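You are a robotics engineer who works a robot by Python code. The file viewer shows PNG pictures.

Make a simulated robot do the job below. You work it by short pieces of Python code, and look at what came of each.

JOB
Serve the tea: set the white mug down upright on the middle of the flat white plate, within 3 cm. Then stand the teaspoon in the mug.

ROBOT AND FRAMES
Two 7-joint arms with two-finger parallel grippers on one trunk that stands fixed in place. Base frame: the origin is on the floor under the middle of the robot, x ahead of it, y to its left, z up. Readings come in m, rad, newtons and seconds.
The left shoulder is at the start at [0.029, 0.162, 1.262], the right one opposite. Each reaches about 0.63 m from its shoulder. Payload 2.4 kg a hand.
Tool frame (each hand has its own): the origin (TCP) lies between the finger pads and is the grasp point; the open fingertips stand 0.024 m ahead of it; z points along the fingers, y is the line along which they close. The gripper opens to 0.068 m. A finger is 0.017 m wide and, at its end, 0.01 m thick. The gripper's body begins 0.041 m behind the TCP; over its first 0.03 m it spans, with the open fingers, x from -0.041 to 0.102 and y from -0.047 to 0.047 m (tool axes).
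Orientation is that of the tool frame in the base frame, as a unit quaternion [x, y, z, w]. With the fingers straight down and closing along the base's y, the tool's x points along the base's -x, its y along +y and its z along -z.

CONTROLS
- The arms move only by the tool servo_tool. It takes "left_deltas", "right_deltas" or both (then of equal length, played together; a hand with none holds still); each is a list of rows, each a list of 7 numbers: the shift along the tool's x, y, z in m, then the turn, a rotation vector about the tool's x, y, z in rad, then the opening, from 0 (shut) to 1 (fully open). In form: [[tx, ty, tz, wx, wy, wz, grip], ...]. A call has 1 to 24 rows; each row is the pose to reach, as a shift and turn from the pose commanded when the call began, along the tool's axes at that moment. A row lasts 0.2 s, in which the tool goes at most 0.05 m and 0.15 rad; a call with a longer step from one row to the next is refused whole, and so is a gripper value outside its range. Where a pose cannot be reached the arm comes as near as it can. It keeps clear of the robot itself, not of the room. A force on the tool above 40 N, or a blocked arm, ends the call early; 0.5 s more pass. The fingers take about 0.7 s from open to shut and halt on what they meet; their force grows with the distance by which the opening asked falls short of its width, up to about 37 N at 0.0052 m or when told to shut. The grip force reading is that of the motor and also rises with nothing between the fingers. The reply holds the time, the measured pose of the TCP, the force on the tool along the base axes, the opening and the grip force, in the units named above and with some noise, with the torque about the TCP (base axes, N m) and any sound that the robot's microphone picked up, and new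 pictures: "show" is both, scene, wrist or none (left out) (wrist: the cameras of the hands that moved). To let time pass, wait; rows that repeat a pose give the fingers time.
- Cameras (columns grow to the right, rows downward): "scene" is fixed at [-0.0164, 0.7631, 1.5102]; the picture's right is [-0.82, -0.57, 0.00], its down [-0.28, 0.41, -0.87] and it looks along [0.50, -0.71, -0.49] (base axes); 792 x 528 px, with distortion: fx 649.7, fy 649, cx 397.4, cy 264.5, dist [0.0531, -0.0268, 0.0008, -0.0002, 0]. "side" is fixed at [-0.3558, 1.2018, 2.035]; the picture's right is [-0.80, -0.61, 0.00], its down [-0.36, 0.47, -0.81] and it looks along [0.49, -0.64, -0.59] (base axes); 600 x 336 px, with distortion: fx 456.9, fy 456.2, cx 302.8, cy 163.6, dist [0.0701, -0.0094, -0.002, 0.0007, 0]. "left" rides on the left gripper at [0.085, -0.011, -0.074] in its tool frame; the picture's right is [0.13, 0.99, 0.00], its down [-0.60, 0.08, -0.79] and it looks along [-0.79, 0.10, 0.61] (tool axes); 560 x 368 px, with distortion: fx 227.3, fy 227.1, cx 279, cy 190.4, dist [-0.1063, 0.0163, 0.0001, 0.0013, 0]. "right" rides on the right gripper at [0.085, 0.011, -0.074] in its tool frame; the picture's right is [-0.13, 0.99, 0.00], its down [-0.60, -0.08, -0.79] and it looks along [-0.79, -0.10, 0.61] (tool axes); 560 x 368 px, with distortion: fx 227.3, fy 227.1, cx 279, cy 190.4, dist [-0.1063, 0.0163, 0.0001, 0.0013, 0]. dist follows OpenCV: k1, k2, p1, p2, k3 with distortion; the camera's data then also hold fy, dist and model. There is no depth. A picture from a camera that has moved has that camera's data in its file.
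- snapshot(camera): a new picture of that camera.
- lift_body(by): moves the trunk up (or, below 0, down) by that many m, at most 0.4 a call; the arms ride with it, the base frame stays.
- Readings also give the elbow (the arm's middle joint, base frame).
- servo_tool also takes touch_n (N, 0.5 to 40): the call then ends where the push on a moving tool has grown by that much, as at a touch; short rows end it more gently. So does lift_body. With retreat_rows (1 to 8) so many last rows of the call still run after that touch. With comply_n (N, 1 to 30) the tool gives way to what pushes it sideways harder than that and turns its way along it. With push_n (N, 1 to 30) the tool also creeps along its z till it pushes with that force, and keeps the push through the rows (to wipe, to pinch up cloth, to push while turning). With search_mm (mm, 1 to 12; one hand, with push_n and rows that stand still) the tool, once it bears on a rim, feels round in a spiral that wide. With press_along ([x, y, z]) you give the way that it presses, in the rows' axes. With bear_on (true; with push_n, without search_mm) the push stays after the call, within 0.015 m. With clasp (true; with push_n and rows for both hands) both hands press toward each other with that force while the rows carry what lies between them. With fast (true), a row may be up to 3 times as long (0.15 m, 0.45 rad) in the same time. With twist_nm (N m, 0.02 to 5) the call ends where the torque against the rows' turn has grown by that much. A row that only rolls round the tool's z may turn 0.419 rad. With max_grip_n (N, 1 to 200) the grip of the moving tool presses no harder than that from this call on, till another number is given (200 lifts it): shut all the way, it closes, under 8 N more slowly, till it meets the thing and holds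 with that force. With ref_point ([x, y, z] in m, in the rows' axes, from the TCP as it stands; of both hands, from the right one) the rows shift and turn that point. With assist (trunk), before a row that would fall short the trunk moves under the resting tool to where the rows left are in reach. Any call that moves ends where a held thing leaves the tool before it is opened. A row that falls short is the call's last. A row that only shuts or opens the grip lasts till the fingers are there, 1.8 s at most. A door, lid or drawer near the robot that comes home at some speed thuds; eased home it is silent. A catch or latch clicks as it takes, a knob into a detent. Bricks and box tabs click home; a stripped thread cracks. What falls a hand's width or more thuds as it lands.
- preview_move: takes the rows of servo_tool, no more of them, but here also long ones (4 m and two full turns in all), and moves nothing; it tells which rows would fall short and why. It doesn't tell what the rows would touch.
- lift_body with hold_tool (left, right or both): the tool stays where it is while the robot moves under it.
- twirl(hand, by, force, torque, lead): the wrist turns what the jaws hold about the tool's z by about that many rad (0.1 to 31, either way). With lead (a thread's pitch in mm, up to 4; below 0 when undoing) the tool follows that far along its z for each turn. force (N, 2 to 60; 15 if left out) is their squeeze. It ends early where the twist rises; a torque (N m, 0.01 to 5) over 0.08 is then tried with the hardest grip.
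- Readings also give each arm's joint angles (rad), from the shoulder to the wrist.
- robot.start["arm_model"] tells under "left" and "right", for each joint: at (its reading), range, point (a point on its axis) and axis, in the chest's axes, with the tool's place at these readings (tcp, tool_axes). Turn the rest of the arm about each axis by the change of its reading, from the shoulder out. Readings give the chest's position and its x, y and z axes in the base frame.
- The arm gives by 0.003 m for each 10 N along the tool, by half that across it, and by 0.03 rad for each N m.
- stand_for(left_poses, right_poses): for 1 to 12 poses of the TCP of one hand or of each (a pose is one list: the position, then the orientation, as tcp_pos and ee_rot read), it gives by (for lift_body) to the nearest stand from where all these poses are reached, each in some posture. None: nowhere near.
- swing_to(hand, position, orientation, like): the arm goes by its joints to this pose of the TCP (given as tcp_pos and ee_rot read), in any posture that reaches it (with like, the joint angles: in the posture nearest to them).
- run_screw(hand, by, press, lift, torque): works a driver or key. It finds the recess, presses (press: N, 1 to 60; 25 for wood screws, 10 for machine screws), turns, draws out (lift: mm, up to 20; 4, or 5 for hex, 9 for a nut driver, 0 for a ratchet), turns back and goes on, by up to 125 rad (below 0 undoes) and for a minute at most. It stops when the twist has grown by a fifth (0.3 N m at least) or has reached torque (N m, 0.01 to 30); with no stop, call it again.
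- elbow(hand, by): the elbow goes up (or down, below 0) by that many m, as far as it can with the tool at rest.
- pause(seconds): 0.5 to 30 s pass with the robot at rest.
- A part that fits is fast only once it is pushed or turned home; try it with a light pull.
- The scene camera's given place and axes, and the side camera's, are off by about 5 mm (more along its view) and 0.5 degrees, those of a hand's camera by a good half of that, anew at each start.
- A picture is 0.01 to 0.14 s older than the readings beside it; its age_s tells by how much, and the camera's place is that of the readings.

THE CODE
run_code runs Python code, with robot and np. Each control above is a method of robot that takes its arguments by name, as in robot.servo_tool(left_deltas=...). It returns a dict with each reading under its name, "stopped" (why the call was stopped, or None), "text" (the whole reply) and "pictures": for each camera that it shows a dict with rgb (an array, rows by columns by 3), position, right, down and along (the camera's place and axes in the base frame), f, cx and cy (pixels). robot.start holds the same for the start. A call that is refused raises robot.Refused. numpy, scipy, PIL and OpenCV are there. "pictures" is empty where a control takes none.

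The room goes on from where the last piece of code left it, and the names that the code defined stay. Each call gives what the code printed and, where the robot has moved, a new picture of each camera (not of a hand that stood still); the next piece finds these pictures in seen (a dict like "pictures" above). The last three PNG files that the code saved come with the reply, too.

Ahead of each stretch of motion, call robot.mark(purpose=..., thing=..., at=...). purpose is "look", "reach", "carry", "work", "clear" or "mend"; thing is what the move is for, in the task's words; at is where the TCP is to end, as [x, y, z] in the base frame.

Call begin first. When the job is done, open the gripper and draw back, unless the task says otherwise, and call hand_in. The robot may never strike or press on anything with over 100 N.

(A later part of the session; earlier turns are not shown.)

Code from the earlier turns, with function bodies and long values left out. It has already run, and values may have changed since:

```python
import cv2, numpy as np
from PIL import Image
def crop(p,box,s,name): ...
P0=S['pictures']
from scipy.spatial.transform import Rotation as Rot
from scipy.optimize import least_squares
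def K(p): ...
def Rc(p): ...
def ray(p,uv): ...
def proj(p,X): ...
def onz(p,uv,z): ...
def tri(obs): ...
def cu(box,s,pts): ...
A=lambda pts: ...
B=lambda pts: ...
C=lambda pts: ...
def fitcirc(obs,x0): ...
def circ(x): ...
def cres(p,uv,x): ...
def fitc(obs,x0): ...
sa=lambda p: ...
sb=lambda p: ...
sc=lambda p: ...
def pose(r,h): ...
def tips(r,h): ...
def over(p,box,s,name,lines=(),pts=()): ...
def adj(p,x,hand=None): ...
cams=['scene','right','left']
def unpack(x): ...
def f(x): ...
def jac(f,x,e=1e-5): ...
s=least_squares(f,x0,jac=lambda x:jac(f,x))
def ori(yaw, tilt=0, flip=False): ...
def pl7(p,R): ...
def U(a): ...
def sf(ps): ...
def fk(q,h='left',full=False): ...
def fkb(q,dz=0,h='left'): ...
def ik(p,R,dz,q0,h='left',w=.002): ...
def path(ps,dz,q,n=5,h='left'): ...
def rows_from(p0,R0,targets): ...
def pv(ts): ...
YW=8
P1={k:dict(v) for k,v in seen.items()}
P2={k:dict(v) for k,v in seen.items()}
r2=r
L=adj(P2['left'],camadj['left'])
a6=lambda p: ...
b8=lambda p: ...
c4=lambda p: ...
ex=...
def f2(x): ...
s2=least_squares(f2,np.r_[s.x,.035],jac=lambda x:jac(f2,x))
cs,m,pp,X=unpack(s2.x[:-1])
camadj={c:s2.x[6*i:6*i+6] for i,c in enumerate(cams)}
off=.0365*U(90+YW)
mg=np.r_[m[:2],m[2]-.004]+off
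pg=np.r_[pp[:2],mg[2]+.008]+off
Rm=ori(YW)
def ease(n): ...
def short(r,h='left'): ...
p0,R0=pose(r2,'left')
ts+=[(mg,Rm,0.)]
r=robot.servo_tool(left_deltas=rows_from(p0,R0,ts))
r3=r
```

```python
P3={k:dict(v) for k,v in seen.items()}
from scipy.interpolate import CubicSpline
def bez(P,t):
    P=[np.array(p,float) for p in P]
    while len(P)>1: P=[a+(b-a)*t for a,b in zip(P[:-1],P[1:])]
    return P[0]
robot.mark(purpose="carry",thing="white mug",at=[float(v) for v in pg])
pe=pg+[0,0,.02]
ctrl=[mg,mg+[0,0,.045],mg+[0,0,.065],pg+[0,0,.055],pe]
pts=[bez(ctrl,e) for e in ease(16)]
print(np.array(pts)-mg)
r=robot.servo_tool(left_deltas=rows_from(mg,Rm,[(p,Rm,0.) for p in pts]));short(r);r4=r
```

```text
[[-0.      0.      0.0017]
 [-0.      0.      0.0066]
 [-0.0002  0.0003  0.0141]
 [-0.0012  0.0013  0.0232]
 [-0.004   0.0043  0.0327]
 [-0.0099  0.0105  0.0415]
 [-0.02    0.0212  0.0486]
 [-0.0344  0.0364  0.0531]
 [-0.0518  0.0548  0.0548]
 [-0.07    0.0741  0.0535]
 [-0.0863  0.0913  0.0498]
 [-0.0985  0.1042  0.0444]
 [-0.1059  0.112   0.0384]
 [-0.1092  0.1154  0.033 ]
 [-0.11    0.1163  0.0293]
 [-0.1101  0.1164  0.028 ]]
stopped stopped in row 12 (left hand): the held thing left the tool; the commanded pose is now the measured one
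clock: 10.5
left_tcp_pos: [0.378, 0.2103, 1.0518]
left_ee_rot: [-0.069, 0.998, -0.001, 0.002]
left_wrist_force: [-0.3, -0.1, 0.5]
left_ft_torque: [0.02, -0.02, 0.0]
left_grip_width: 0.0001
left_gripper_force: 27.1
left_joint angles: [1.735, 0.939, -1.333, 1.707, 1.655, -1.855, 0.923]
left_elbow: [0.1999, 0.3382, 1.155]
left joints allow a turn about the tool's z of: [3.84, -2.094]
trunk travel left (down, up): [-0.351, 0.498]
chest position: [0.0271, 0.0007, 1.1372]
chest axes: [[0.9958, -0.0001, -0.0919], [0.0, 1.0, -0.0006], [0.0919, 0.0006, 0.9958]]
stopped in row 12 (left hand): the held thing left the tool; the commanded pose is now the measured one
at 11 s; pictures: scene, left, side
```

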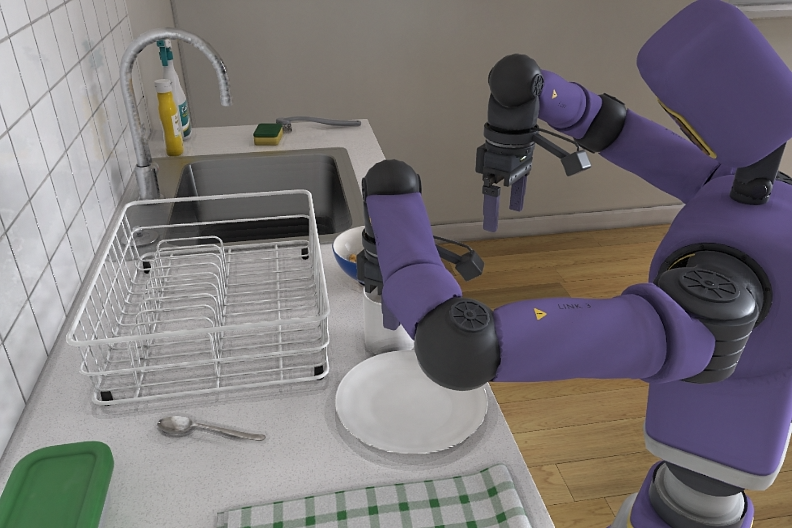

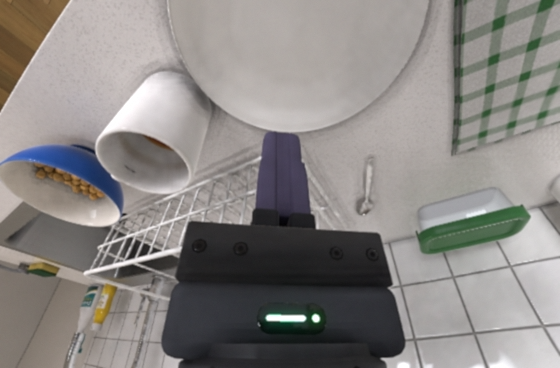

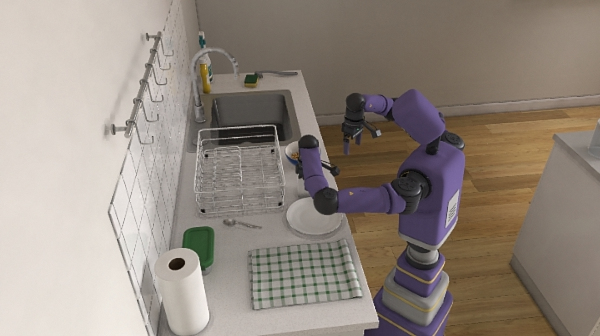

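```python
P4={k:dict(v) for k,v in seen.items()}
print(r4['text'])
over(adj(P4['left'],camadj['left']),(80,50,260,220),6,'a.png',[circ(m),circ(pp)])
over(adj(P3['left'],camadj['left']),(110,20,340,240),5,'b.png',[circ(m)]+tips(r3,'left'))
over(adj(P4['scene'],camadj['scene']),(320,270,500,470),5,'c.png',[circ(m),circ([m[0],m[1],.91,.039]),circ(pp)])
```

```text
clock: 10.5
left_tcp_pos: [0.378, 0.2103, 1.0518]
left_ee_rot: [-0.069, 0.998, -0.001, 0.002]
left_wrist_force: [-0.3, -0.1, 0.5]
left_ft_torque: [0.02, -0.02, 0.0]
left_grip_width: 0.0001
left_gripper_force: 27.1
left_joint angles: [1.735, 0.939, -1.333, 1.707, 1.655, -1.855, 0.923]
left_elbow: [0.1999, 0.3382, 1.155]
right_tcp_pos: [0.3283, 0.0107, 1.1351]
right_ee_rot: [0.0, 1.0, -0.001, -0.002]
right_wrist_force: [0.3, -0.1, 0.1]
right_ft_torque: [0.02, -0.01, 0.0]
right_grip_width: 0.0679
right_gripper_force: 0.0
right_joint angles: [1.913, 0.188, -1.194, 1.525, -1.319, 1.997, -1.702]
right_elbow: [0.272, -0.183, 1.2054]
left joints allow a turn about the tool's z of: [3.84, -2.094]
trunk travel left (down, up): [-0.351, 0.498]
chest position: [0.0271, 0.0007, 1.1372]
chest axes: [[0.9958, -0.0001, -0.0919], [0.0, 1.0, -0.0006], [0.0919, 0.0006, 0.9958]]
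stopped in row 12 (left hand): the held thing left the tool; the commanded pose is now the measured one
at 11 s; pictures: a.png, b.png, c.png
```

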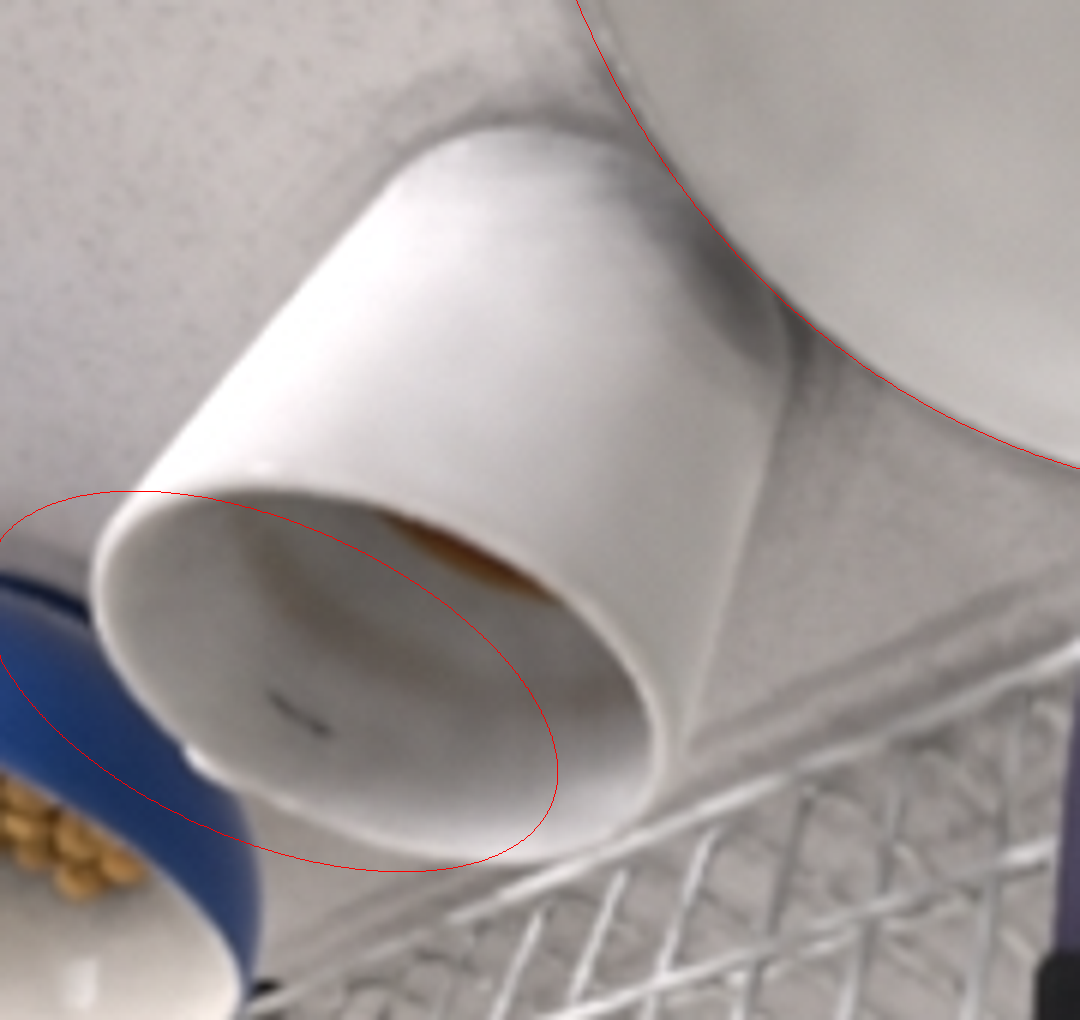

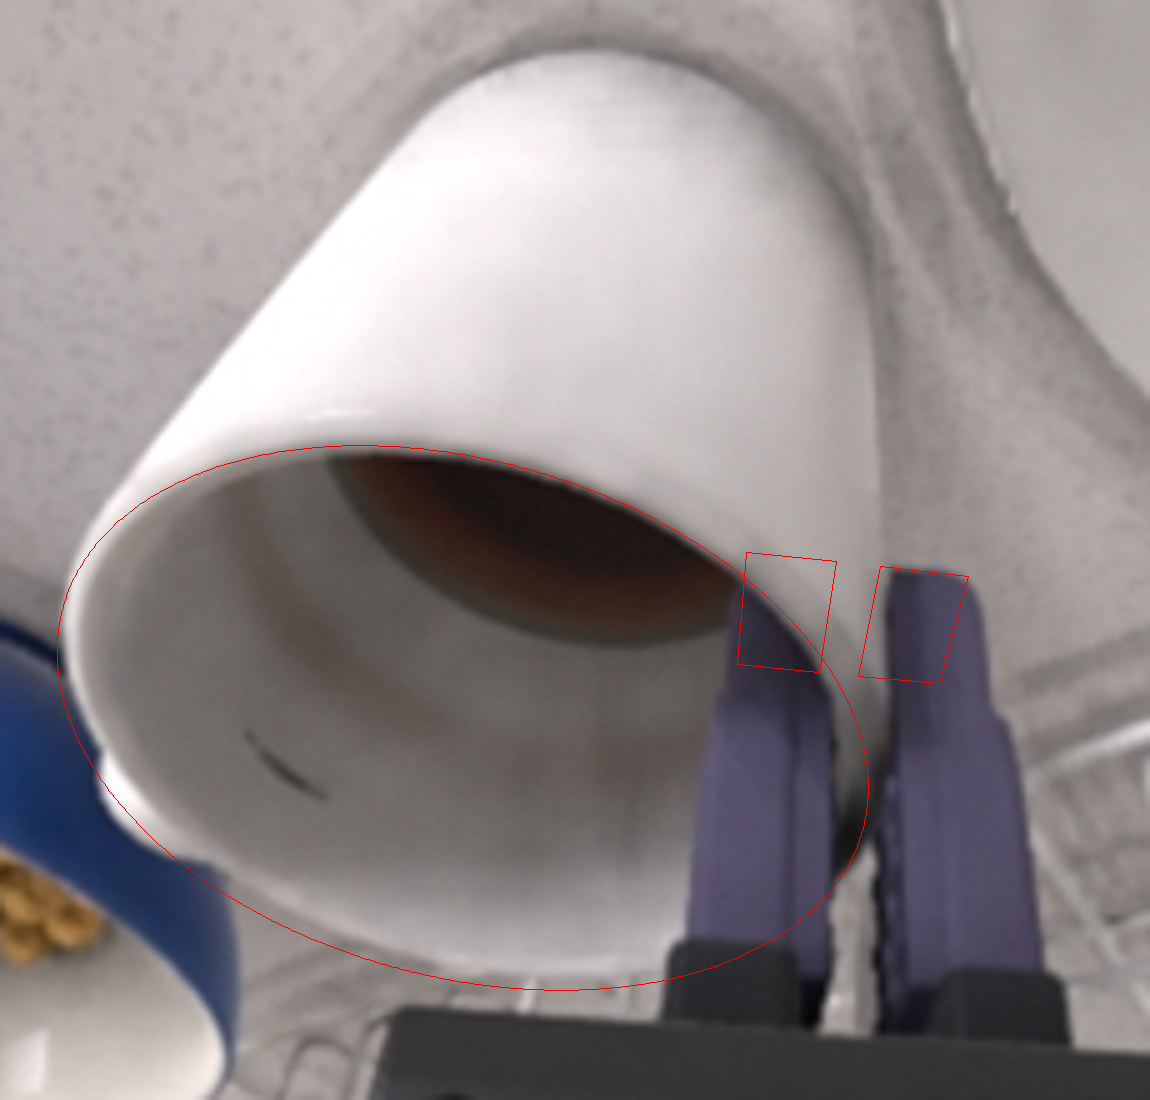

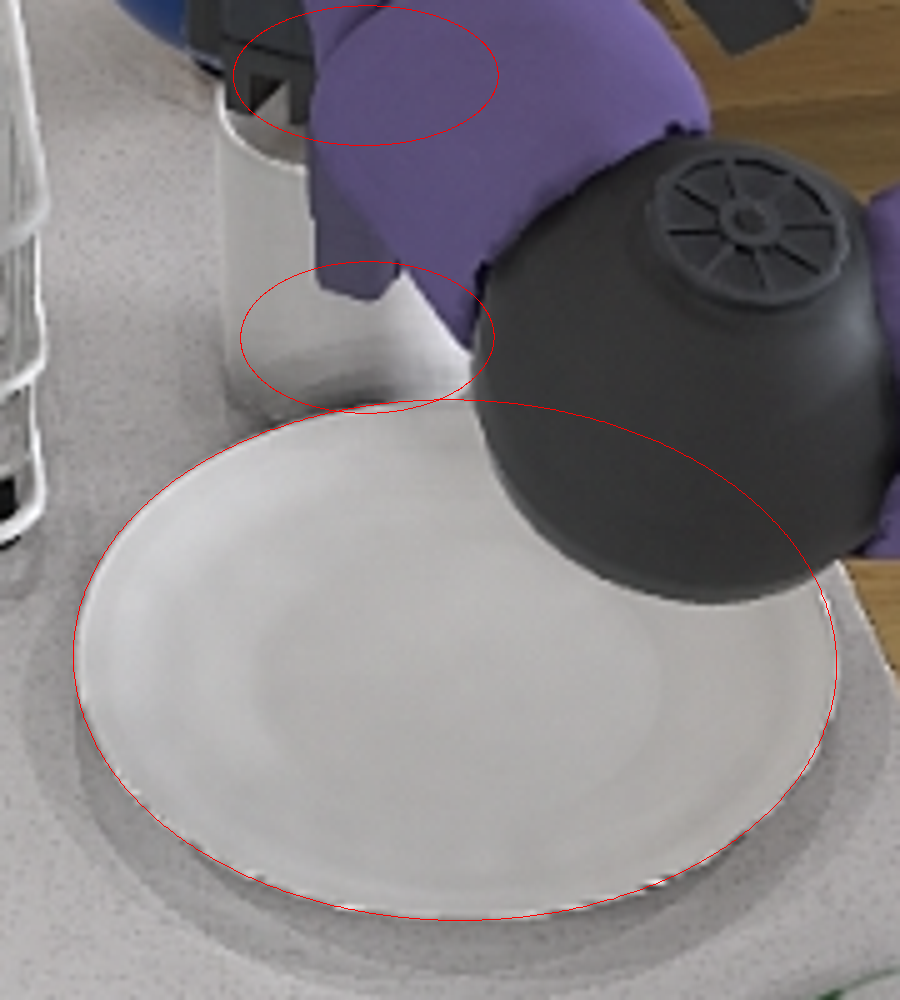

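```python
a6=lambda p:cu((80,50),6,p)
L4=adj(P4['left'],camadj['left'])
uv=a6([(400,510),(300,490),(200,495),(130,530),(103,590),(540,580),(610,650),(650,740),(645,790),(130,680)])
so=a6([(90,580),(110,660),(250,803),(380,850),(480,866),(600,840),(668,770)])
sfit=least_squares(lambda x:np.r_[cres(L4,uv,[x[0],x[1],m[2],.0359]),cres(L4,so,[x[0],x[1],m[2],m[3]])],[.45,.11],diff_step=1e-4);print(sfit.x,sfit.fun.round(1))
m2=np.r_[sfit.x,m[2:]]
sn=robot.snapshot(camera='right');Rp=sn['pictures']['right'];R4=adj(Rp,camadj['right'])
over(R4,(295,70,425,200),8,'a.png',[circ(m2),circ([m2[0],m2[1],.91,.038])])
crop(P2['right'],(300,85,400,195),9,'b.png')
crop(P0['right'],(298,75,348,135),16,'c.png')
```

```text
[0.4463 0.1161] [ 0.3 -0.   0.1  0.6  0.9  0.6  0.2  0.3  1.1  1.2 -0.9 -0.4  1.5  0.6
  0.6 -0.7  0.1]
at 11 s; pictures: a.png, b.png, c.png
```

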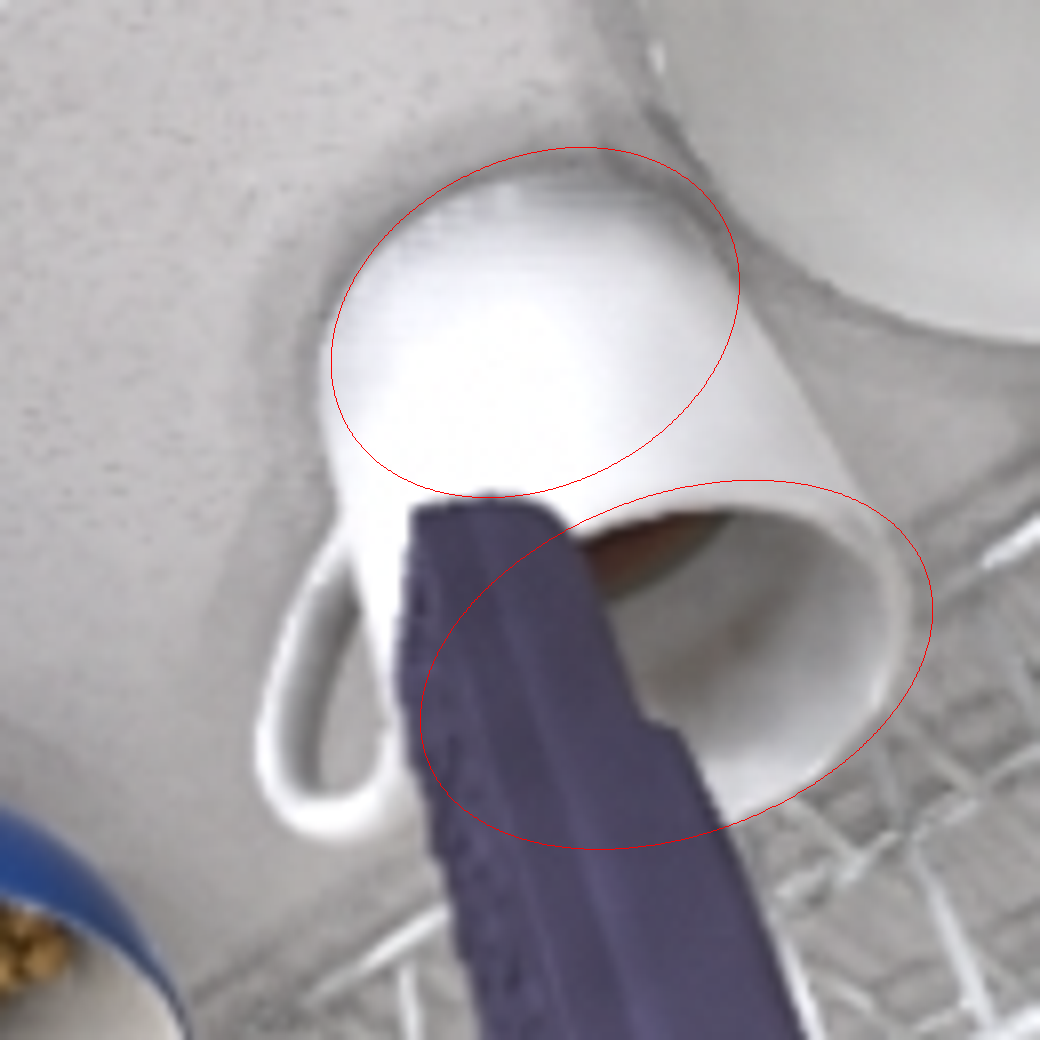

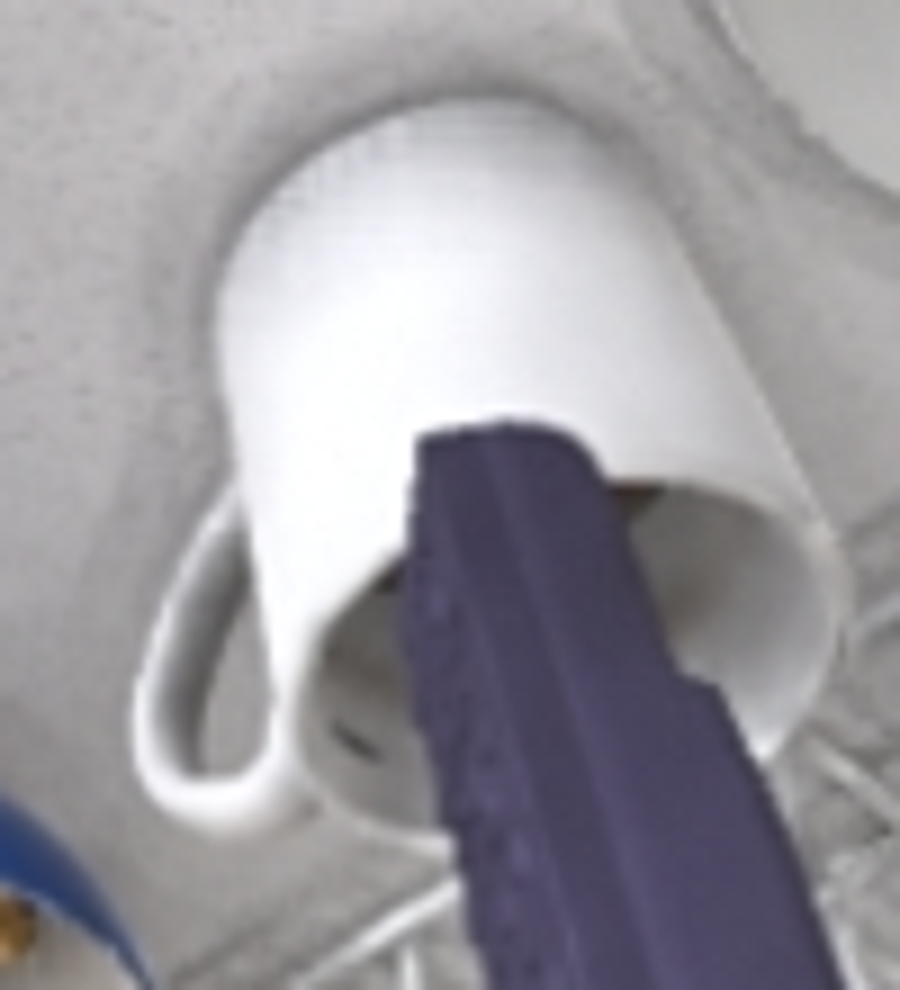

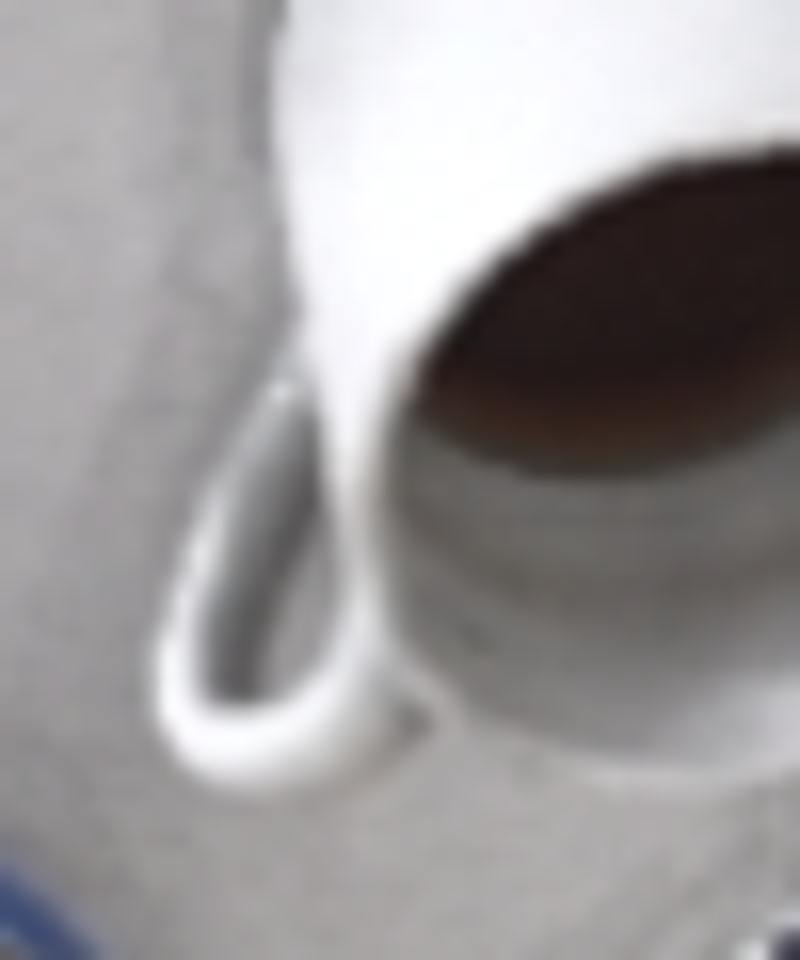

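```python
def onplane(p,uv,P,n):
    d=ray(p,uv);t=((P-p['position'])@n)/(d@n);return p['position']+d*t[:,None]
L1=adj(P1['left'],camadj['left']);R0c=adj(P0['right'],camadj['right']);R2c=adj(P2['right'],camadj['right'])
print('handle top from above',onz(L1,cu((185,0),8,[(95,480),(130,510),(85,455),(200,400),(250,485)]),.992)-[m[0],m[1],0])
h=U(-51);n=U(39);c=np.r_[m[:2],0]
for nm,p,uv,o in(('outer',R2c,cu((300,85),9,[(240,480),(190,550),(150,640),(132,720),(145,785),(190,815),(250,800)]),-.006),
   ('inner near',R2c,cu((300,85),9,[(243,505),(200,570),(165,660),(155,730),(175,772),(230,775),(268,740)]),-.006),
   ('inner far',R2c,cu((300,85),9,[(250,570),(215,650),(198,730),(205,770)]),.006)):
    Q=onplane(p,uv,c+o*n,n);print(nm,np.c_[(Q-c)@h,Q[:,2]].round(3).tolist())
over(R2c,(300,85,400,195),9,'b.png',[circ(m),circ([m[0],m[1],.91,.038]),circ([m[0],m[1],.93,.038])])
S0=adj(P0['scene'],camadj['scene'])
over(S0,(350,255,440,360),9,'a.png',[circ(m),circ([m[0],m[1],.93,m[3]]),circ([m[0],m[1],.97,m[3]])])
over(adj(P3['left'],camadj['left']),(230,120,330,240),9,'c.png',[])
```

```text
handle top from above [[ 0.0402 -0.0507  0.992 ]
 [ 0.0436 -0.0454  0.992 ]
 [ 0.0367 -0.0523  0.992 ]
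 [ 0.0249 -0.0361  0.992 ]
 [ 0.0356 -0.028   0.992 ]]
outer [[0.044, 0.93], [0.056, 0.939], [0.067, 0.953], [0.073, 0.968], [0.072, 0.983], [0.065, 0.995], [0.053, 0.999]]
inner near [[0.045, 0.937], [0.055, 0.945], [0.065, 0.96], [0.069, 0.973], [0.066, 0.985], [0.056, 0.992], [0.048, 0.99]]
inner far [[0.052, 0.938], [0.062, 0.951], [0.068, 0.966], [0.068, 0.975]]
at 11 s; pictures: b.png, a.png, c.png
```

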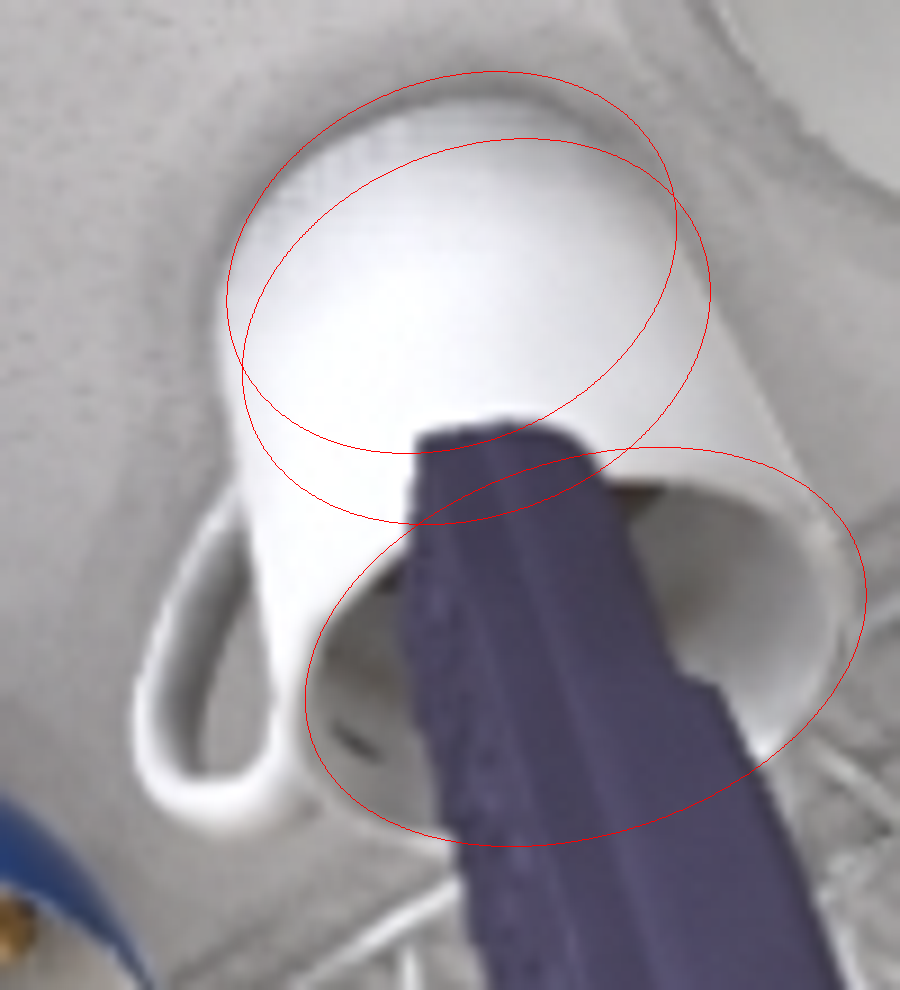

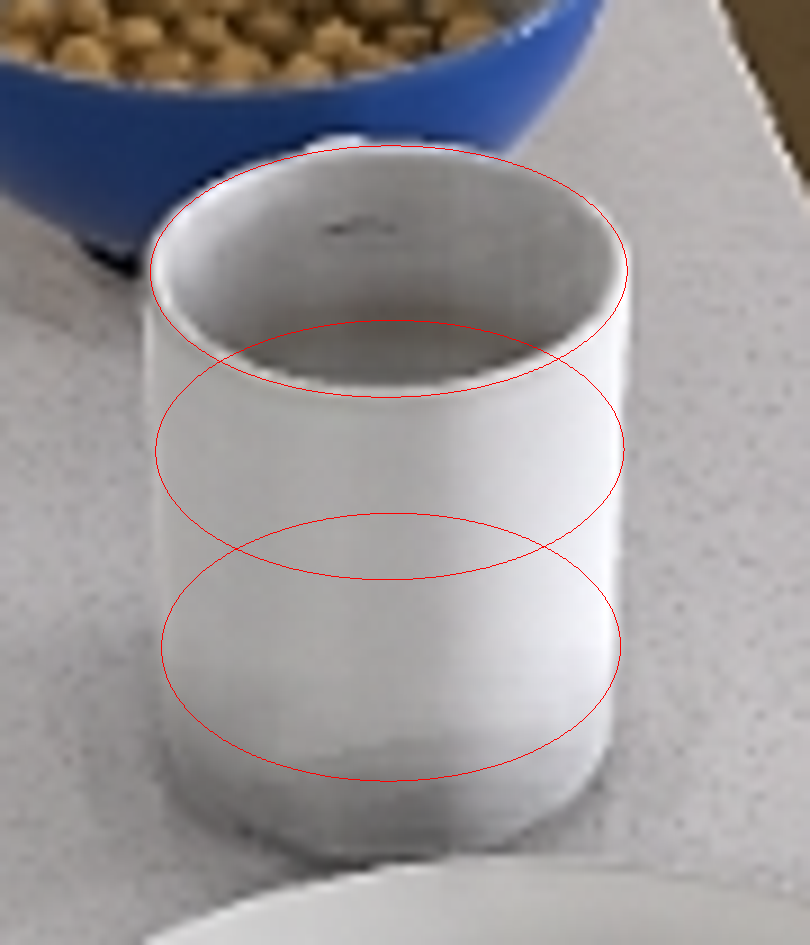

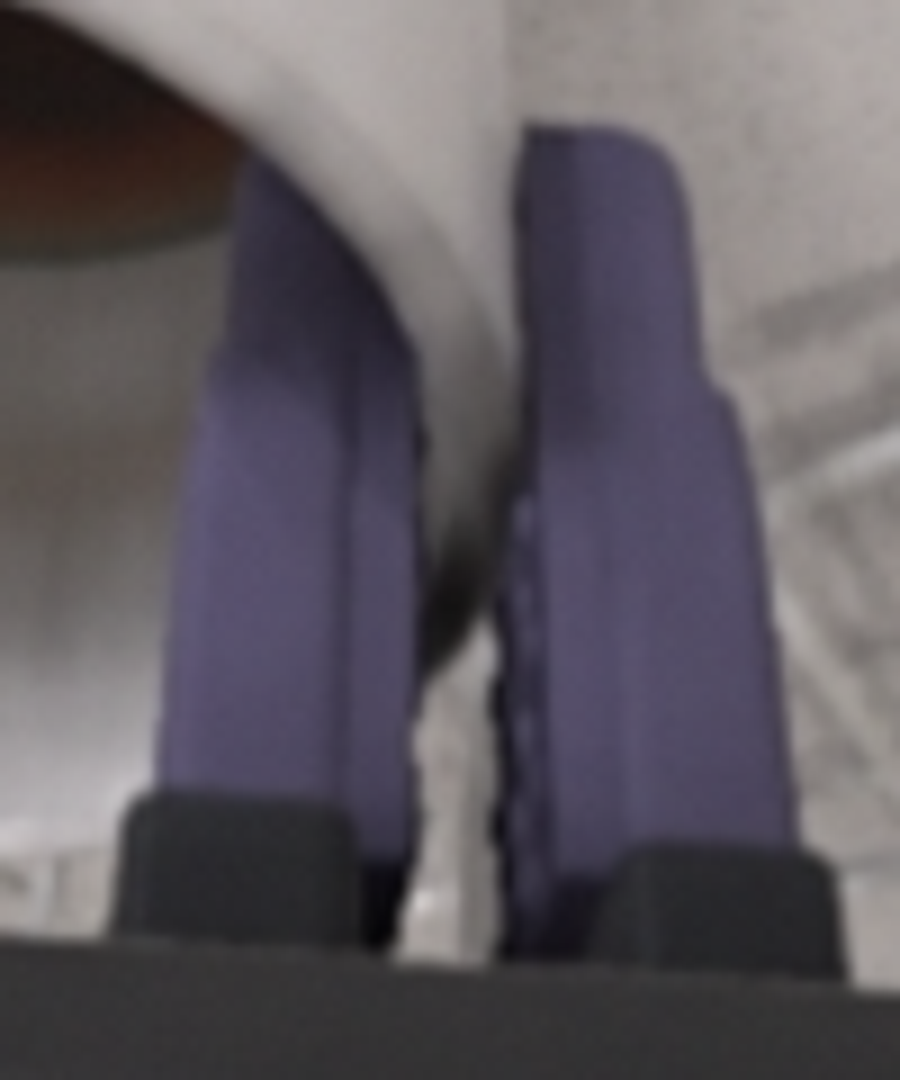

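```python
YW=28;Rm=ori(YW)
off=.0362*U(90+YW)
mg=np.r_[m2[:2],.990]+off
p0,R0=pose(r4,'left')
robot.mark(purpose="mend",thing="white mug",at=[float(v) for v in mg])
ctrl=[p0,np.r_[mg[:2],1.06],np.r_[mg[:2],1.06],np.r_[mg[:2],1.05],mg]
def slerp(Ra,Rb,t): return Rot.from_rotvec((Rb*Ra.inv()).as_rotvec()*t)*Ra
ts=[(bez(ctrl,e),slerp(R0,Rm,min(1,(i+1)/5)),.35) for i,e in enumerate(ease(11))]
for t in ts: print((t[0]-mg).round(4))
ts+=[(mg,Rm,0.)]
rows=rows_from(p0,R0,ts)
t=robot.preview_move(left_deltas=rows)['text'];print(t)
if t.startswith('every'):
    r=robot.servo_tool(left_deltas=rows);short(r);r5=r
```

```text
[-0.0473  0.0573  0.0624]
[-0.0369  0.0447  0.0641]
[-0.024   0.0292  0.0659]
[-0.0129  0.0156  0.0667]
[-0.0055  0.0066  0.065 ]
[-0.0017  0.0021  0.0591]
[-0.0004  0.0005  0.0482]
[-0.      0.0001  0.0333]
[-0.      0.      0.0172]
[-0.      0.      0.0047]
[0. 0. 0.]
every row is in reach
stopped None
clock: 14.3
left_tcp_pos: [0.4294, 0.1475, 0.991]
left_ee_rot: [-0.243, 0.97, -0.003, 0.001]
left_wrist_force: [1.6, -0.4, 2.6]
left_ft_torque: [-0.26, -0.18, 0.09]
left_grip_width: 0.0048
left_gripper_force: 37.0
left_joint angles: [1.641, 0.642, -1.436, 1.433, 1.538, -1.681, 1.279]
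left_elbow: [0.2517, 0.2857, 1.134]
left joints allow a turn about the tool's z of: [4.189, -1.745]
trunk travel left (down, up): [-0.351, 0.498]
chest position: [0.0282, 0.0011, 1.1359]
chest axes: [[0.9957, -0.0001, -0.0928], [0.0, 1.0, -0.001], [0.0928, 0.001, 0.9957]]
at 14 s; pictures: scene, left, side
```

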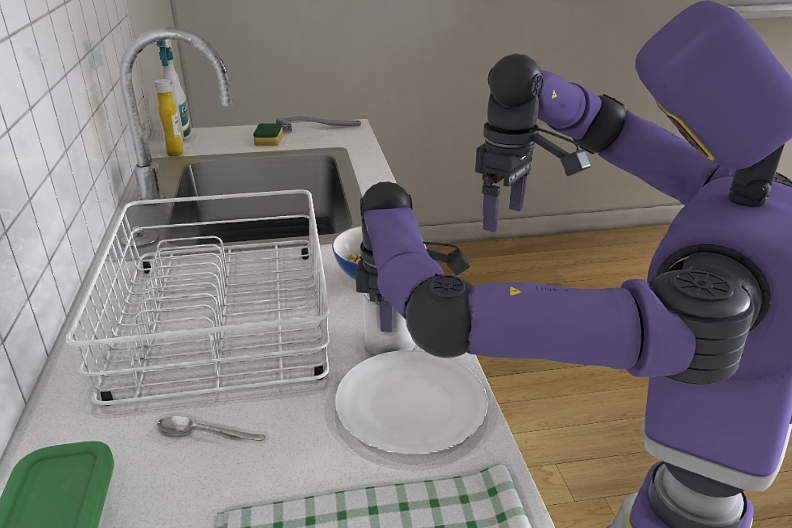

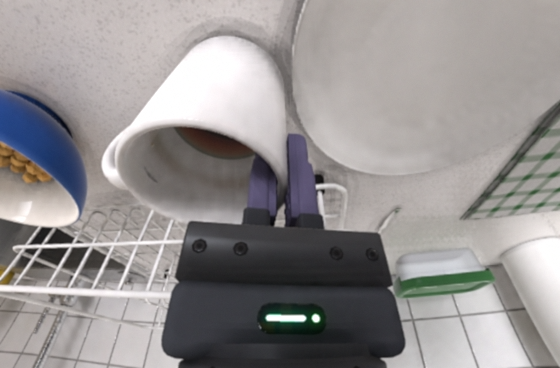

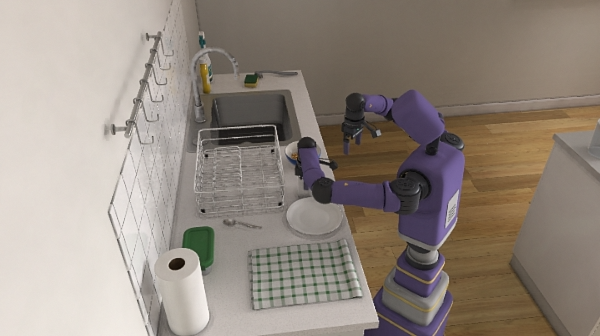

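```python
P5={k:dict(v) for k,v in seen.items()}
pg=np.r_[pp[:2],mg[2]+.008]+off
robot.mark(purpose="carry",thing="white mug",at=[float(v) for v in pg])
cur=mg+[0,0,.012]
ts=[(mg+[0,0,.012*e],Rm,0.) for e in list(ease(3))+[1,1]]
r=robot.servo_tool(left_deltas=rows_from(mg,Rm,ts),show='wrist');short(r);r6=r
im=np.hstack([P5['left']['rgb'][10:240,90:340],r['pictures']['left']['rgb'][10:240,90:340]])
Image.fromarray(im).resize((1500,690),Image.BICUBIC).save('a.png')
```

```text
stopped None
clock: 16.5
left_tcp_pos: [0.4295, 0.1482, 1.0029]
left_ee_rot: [-0.242, 0.97, 0.001, -0.002]
left_wrist_force: [0.4, -0.1, -4.6]
left_mean force: [-0.1, -0.07, -3.86]
left_ft_torque: [0.14, 0.07, 0.0]
left_grip_width: 0.0048
left_gripper_force: 37.4
left_joint angles: [1.665, 0.632, -1.426, 1.419, 1.552, -1.719, 1.274]
left_elbow: [0.2481, 0.284, 1.1379]
left joints allow a turn about the tool's z of: [4.189, -1.745]
trunk travel left (down, up): [-0.351, 0.498]
chest position: [0.0287, 0.0011, 1.1359]
chest axes: [[0.9956, -0.0001, -0.0933], [0.0, 1.0, -0.0011], [0.0933, 0.0011, 0.9956]]
at 16 s; pictures: scene, left, side, a.png
```

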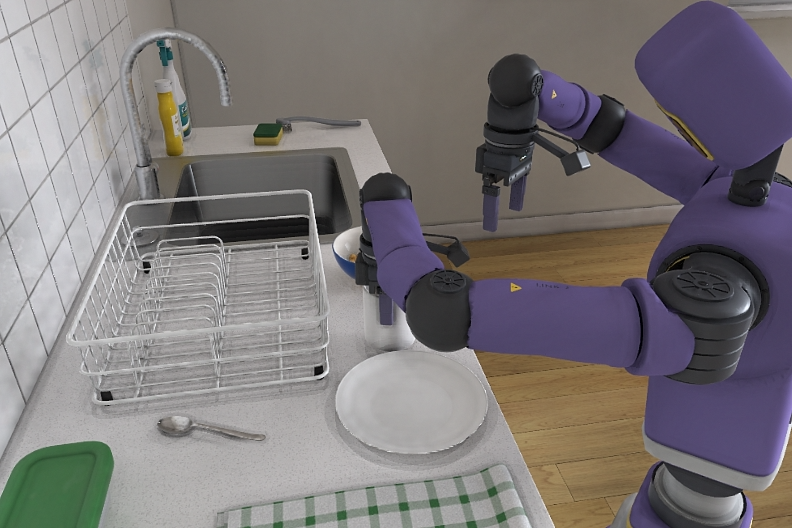

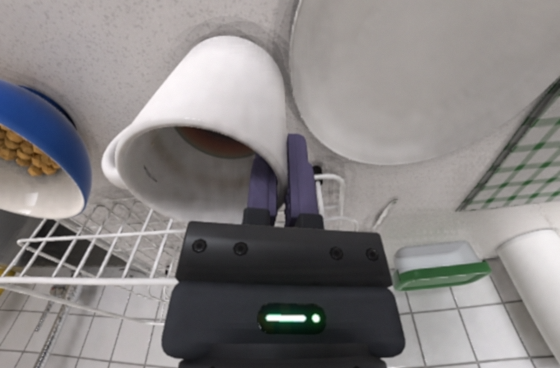

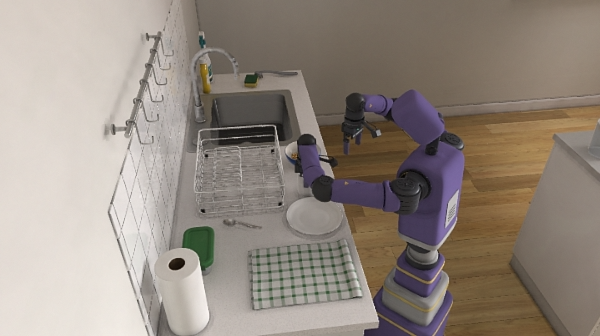

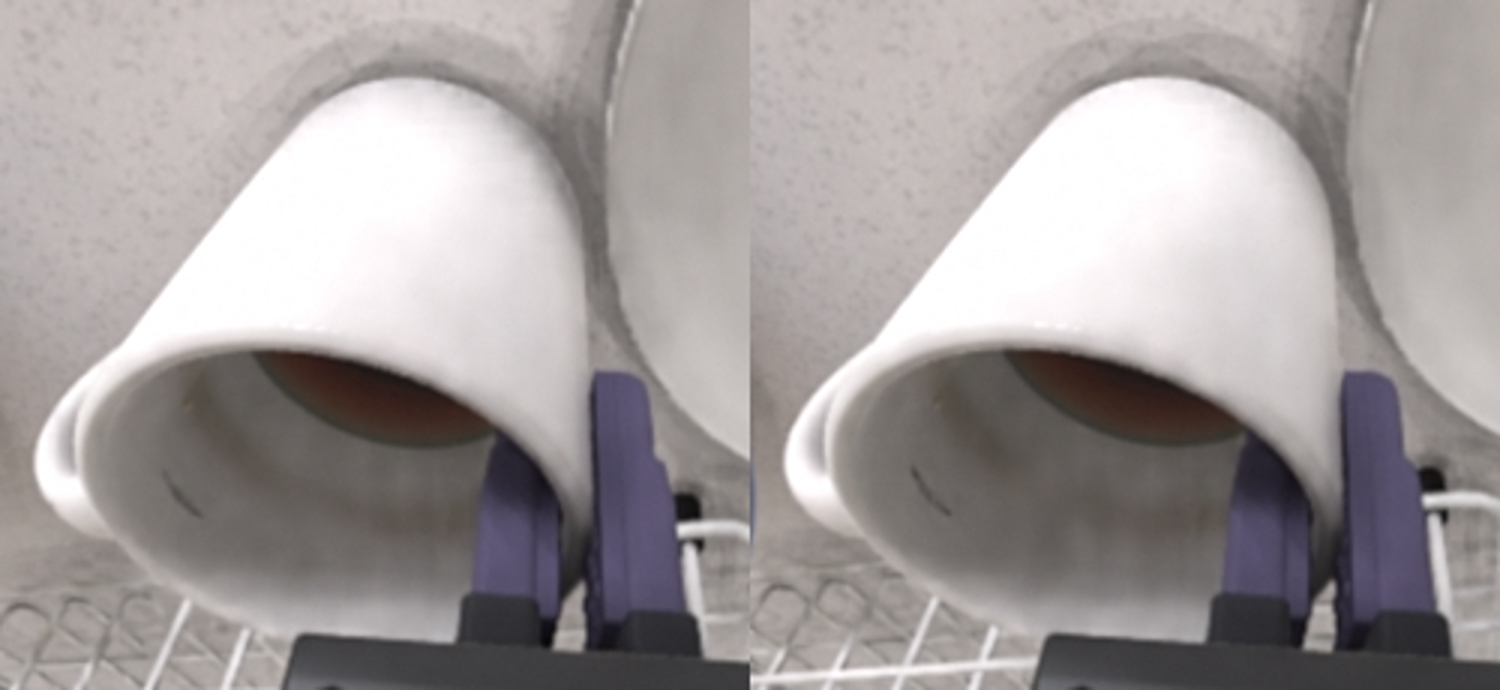

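```python
pe=np.r_[pg[:2],mg[2]+.02]
up=mg+[0,0,.042]
ctrl=[cur,up,up,up,np.r_[pg[:2],up[2]],np.r_[pg[:2],up[2]],pe]
pts=[bez(ctrl,e) for e in ease(16)]
print(np.array(pts)-mg)
r=robot.servo_tool(left_deltas=rows_from(cur,Rm,[(p,Rm,0.) for p in pts]));short(r);r7=r;cur=pe
```

```text
[[-0.      0.      0.0137]
 [-0.      0.      0.0182]
 [-0.0001  0.0001  0.0243]
 [-0.0006  0.0005  0.0304]
 [-0.0025  0.0025  0.0354]
 [-0.008   0.0078  0.0387]
 [-0.0188  0.0183  0.0405]
 [-0.0354  0.0345  0.0412]
 [-0.0555  0.054   0.0409]
 [-0.0749  0.073   0.0396]
 [-0.0897  0.0874  0.0371]
 [-0.0983  0.0958  0.0335]
 [-0.1019  0.0992  0.029 ]
 [-0.1028  0.1001  0.0246]
 [-0.1029  0.1002  0.0212]
 [-0.1029  0.1002  0.02  ]]
stopped None
clock: 19.9
left_tcp_pos: [0.3245, 0.2505, 1.0103]
left_ee_rot: [-0.242, 0.97, 0.001, -0.002]
left_wrist_force: [0.2, 0.1, -3.5]
left_ft_torque: [0.11, 0.07, 0.01]
left_grip_width: 0.0048
left_gripper_force: 37.1
left_joint angles: [1.595, 1.227, -1.33, 1.993, 1.625, -1.747, 1.257]
left_elbow: [0.1451, 0.3785, 1.1393]
left joints allow a turn about the tool's z of: [4.189, -1.745]
trunk travel left (down, up): [-0.351, 0.498]
chest position: [0.026, 0.0018, 1.1413]
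chest axes: [[0.996, -0.0002, -0.0897], [0.0, 1.0, -0.002], [0.0897, 0.002, 0.996]]
at 20 s; pictures: scene, left, side
```

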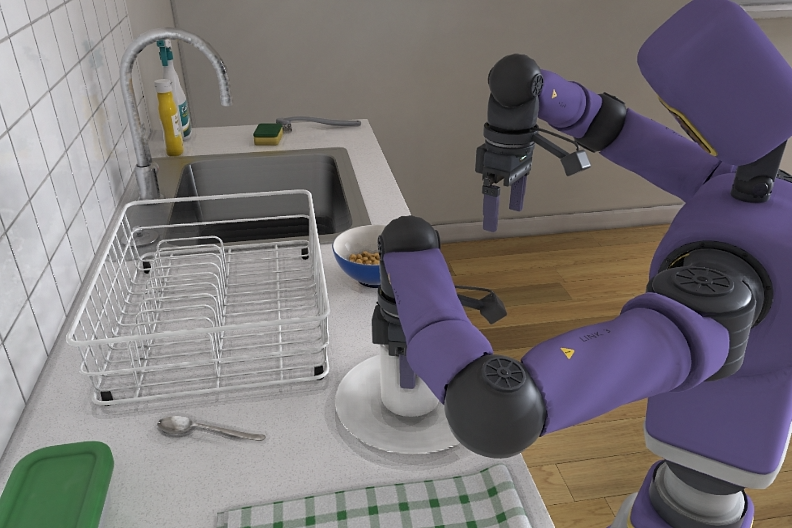

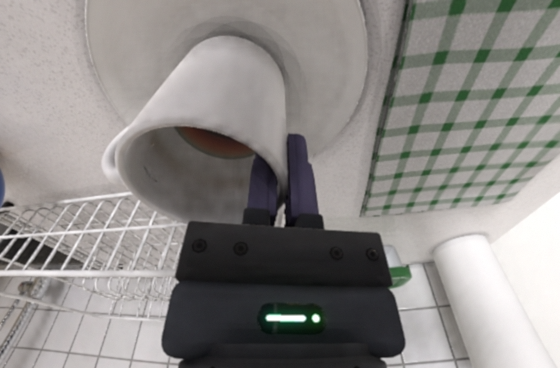

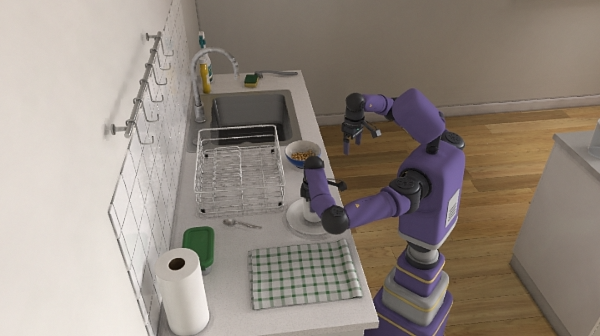

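```python
P7={k:dict(v) for k,v in seen.items()}
ts=[(cur-[0,0,d],Rm,0.) for d in(.004,.007,.009,.011,.013,.015,.017,.019,.021)]
r=robot.servo_tool(left_deltas=rows_from(cur,Rm,ts),touch_n=3.0);short(r);r8=r
```

```text
stopped stopped in row 7 (left hand): the force on the tool changed by as much as was asked; the commanded pose now lies on the row's line, as far along as the tool got
clock: 21.8
left_tcp_pos: [0.3248, 0.2476, 0.9988]
left_ee_rot: [-0.242, 0.97, 0.0, -0.002]
left_wrist_force: [-0.5, 0.4, -3.5]
left_ft_torque: [0.11, 0.04, -0.04]
left_grip_width: 0.0048
left_gripper_force: 36.9
left_joint angles: [1.56, 1.234, -1.344, 2.005, 1.597, -1.707, 1.258]
left_elbow: [0.1447, 0.3783, 1.1349]
left joints allow a turn about the tool's z of: [4.189, -1.745]
trunk travel left (down, up): [-0.354, 0.496]
chest position: [0.0258, 0.0018, 1.1413]
chest axes: [[0.996, -0.0002, -0.0896], [0.0, 1.0, -0.002], [0.0896, 0.002, 0.996]]
stopped in row 7 (left hand): the force on the tool changed by as much as was asked; the commanded pose now lies on the row's line, as far along as the tool got
at 22 s; pictures: scene, left, side
```

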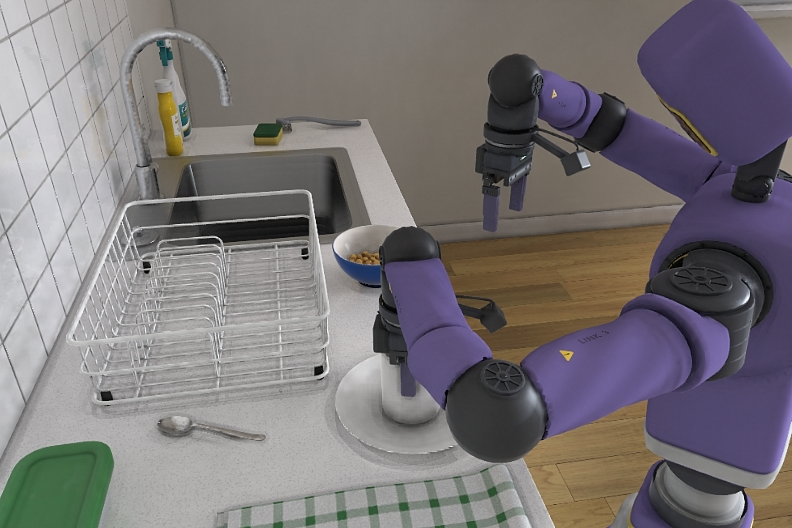

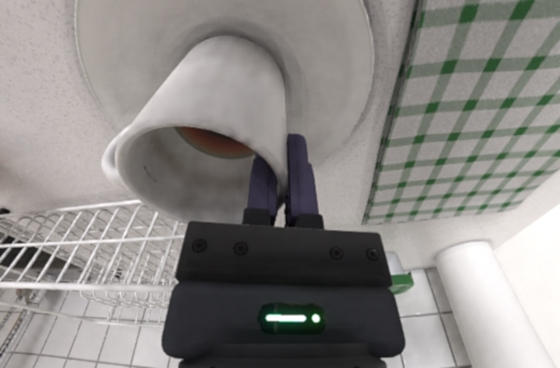

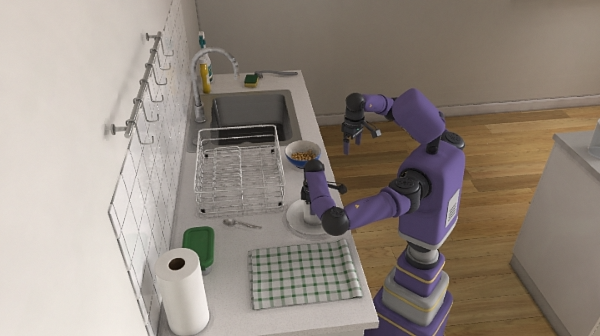

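```python
P8={k:dict(v) for k,v in seen.items()}
p0,R0=pose(r8,'left')
mcen=p0[:2]-off[:2];print(mcen,pp)
def box(xs,ys,zs,n=4): return np.array([[x,y,z] for x in np.linspace(*xs,n) for y in np.linspace(*ys,n) for z in np.linspace(*zs,n)])
def hand(w):
    cam=np.array([[.085+a*.79+b*.61,-.011+y,-.074-a*.61+b*.79] for a in(0,.015,.03) for b in(-.014,0,.014) for y in(-.017,0,.017)])
    return {'fing':np.r_[box((-.0085,.0085),(w/2,w/2+.011),(-.04,.024),5),box((-.0085,.0085),(-w/2-.011,-w/2),(-.04,.024),5)],
            'body':box((-.041,.03),(-.047,.047),(-.19,-.041),6),'cam':cam}
def dcyl(Q,c,r,z):
    a=np.hypot(Q[:,0]-c[0],Q[:,1]-c[1])-r;b=Q[:,2]-z
    return np.where((a>0)&(b>0),np.hypot(a,b),np.maximum(a,b)).min()
def drack(Q):
    d=np.c_[(.695-Q[:,0]-Q[:,1])/1.414,(.21-Q[:,0]+Q[:,1])/1.414,Q[:,2]-1.038]
    return np.where((d>0).any(1),np.linalg.norm(np.maximum(d,0),axis=1),d.max(1)).min()
def clear(ts,extra=None):
    for p,R,g in ts:
        H=hand(g*.068)
        if extra is not None: H['spoon']=extra
        print(p.round(3),' '.join('%s[mug %.3f pl %.3f rk %.3f ct %.3f]'%(k,dcyl(Q,mcen,.04,1.014),dcyl(Q,pp,.1,.931),drack(Q),Q[:,2].min()-.91) for k,Q in((k,p+R.apply(v)) for k,v in H.items())))
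u=X['tip']-X['end'];u[2]=0;u/=np.linalg.norm(u);az=np.degrees(np.arctan2(u[1],u[0]));print(az)
G=np.r_[(X['end']+.022*u)[:2],.9105]
def sgrasp(a,G=G,az=az):
    R=ori(az,a);return G-R.apply([.005,0,.024])+[0,0,.0035*np.sin(np.radians(a))],R
for a in(10,14,18,22):
    p,R=sgrasp(a)
    print(a,p,pv([(p0+[0,0,.06],R0,.3),(p+[0,0,.1],R,.3),(p+[0,0,.05],R,.3),(p,R,.3)]))
    for yw in(65,90):
        Rf=ori(yw,-(90-a-23));pf=np.r_[mcen,1.055]-.012*U(yw)
        print('   ',yw,pv([(p0+[0,0,.06],R0,.3),(p,R,.3),(p+[-.02,0,.08],R,0),(pf+[0,0,.115],Rf,0),(pf,Rf,0)]))
```

```text
[0.3418 0.2156] [0.3434 0.2163 0.9303 0.0994]
26.46674565066572
10 [0.4825 0.3742 0.9356] every row is in reach
    65 every row is in reach
    90 every row is in reach
14 [0.481  0.3735 0.9358] every row is in reach
    65 every row is in reach
    90 every row is in reach
18 [0.4794 0.3727 0.936 ] every row is in reach
    65 every row is in reach
    90 every row is in reach
22 [0.4779 0.372  0.9359] every row is in reach
    65 every row is in reach
    90 every row is in reach
at 22 s; pictures: scene, side
```

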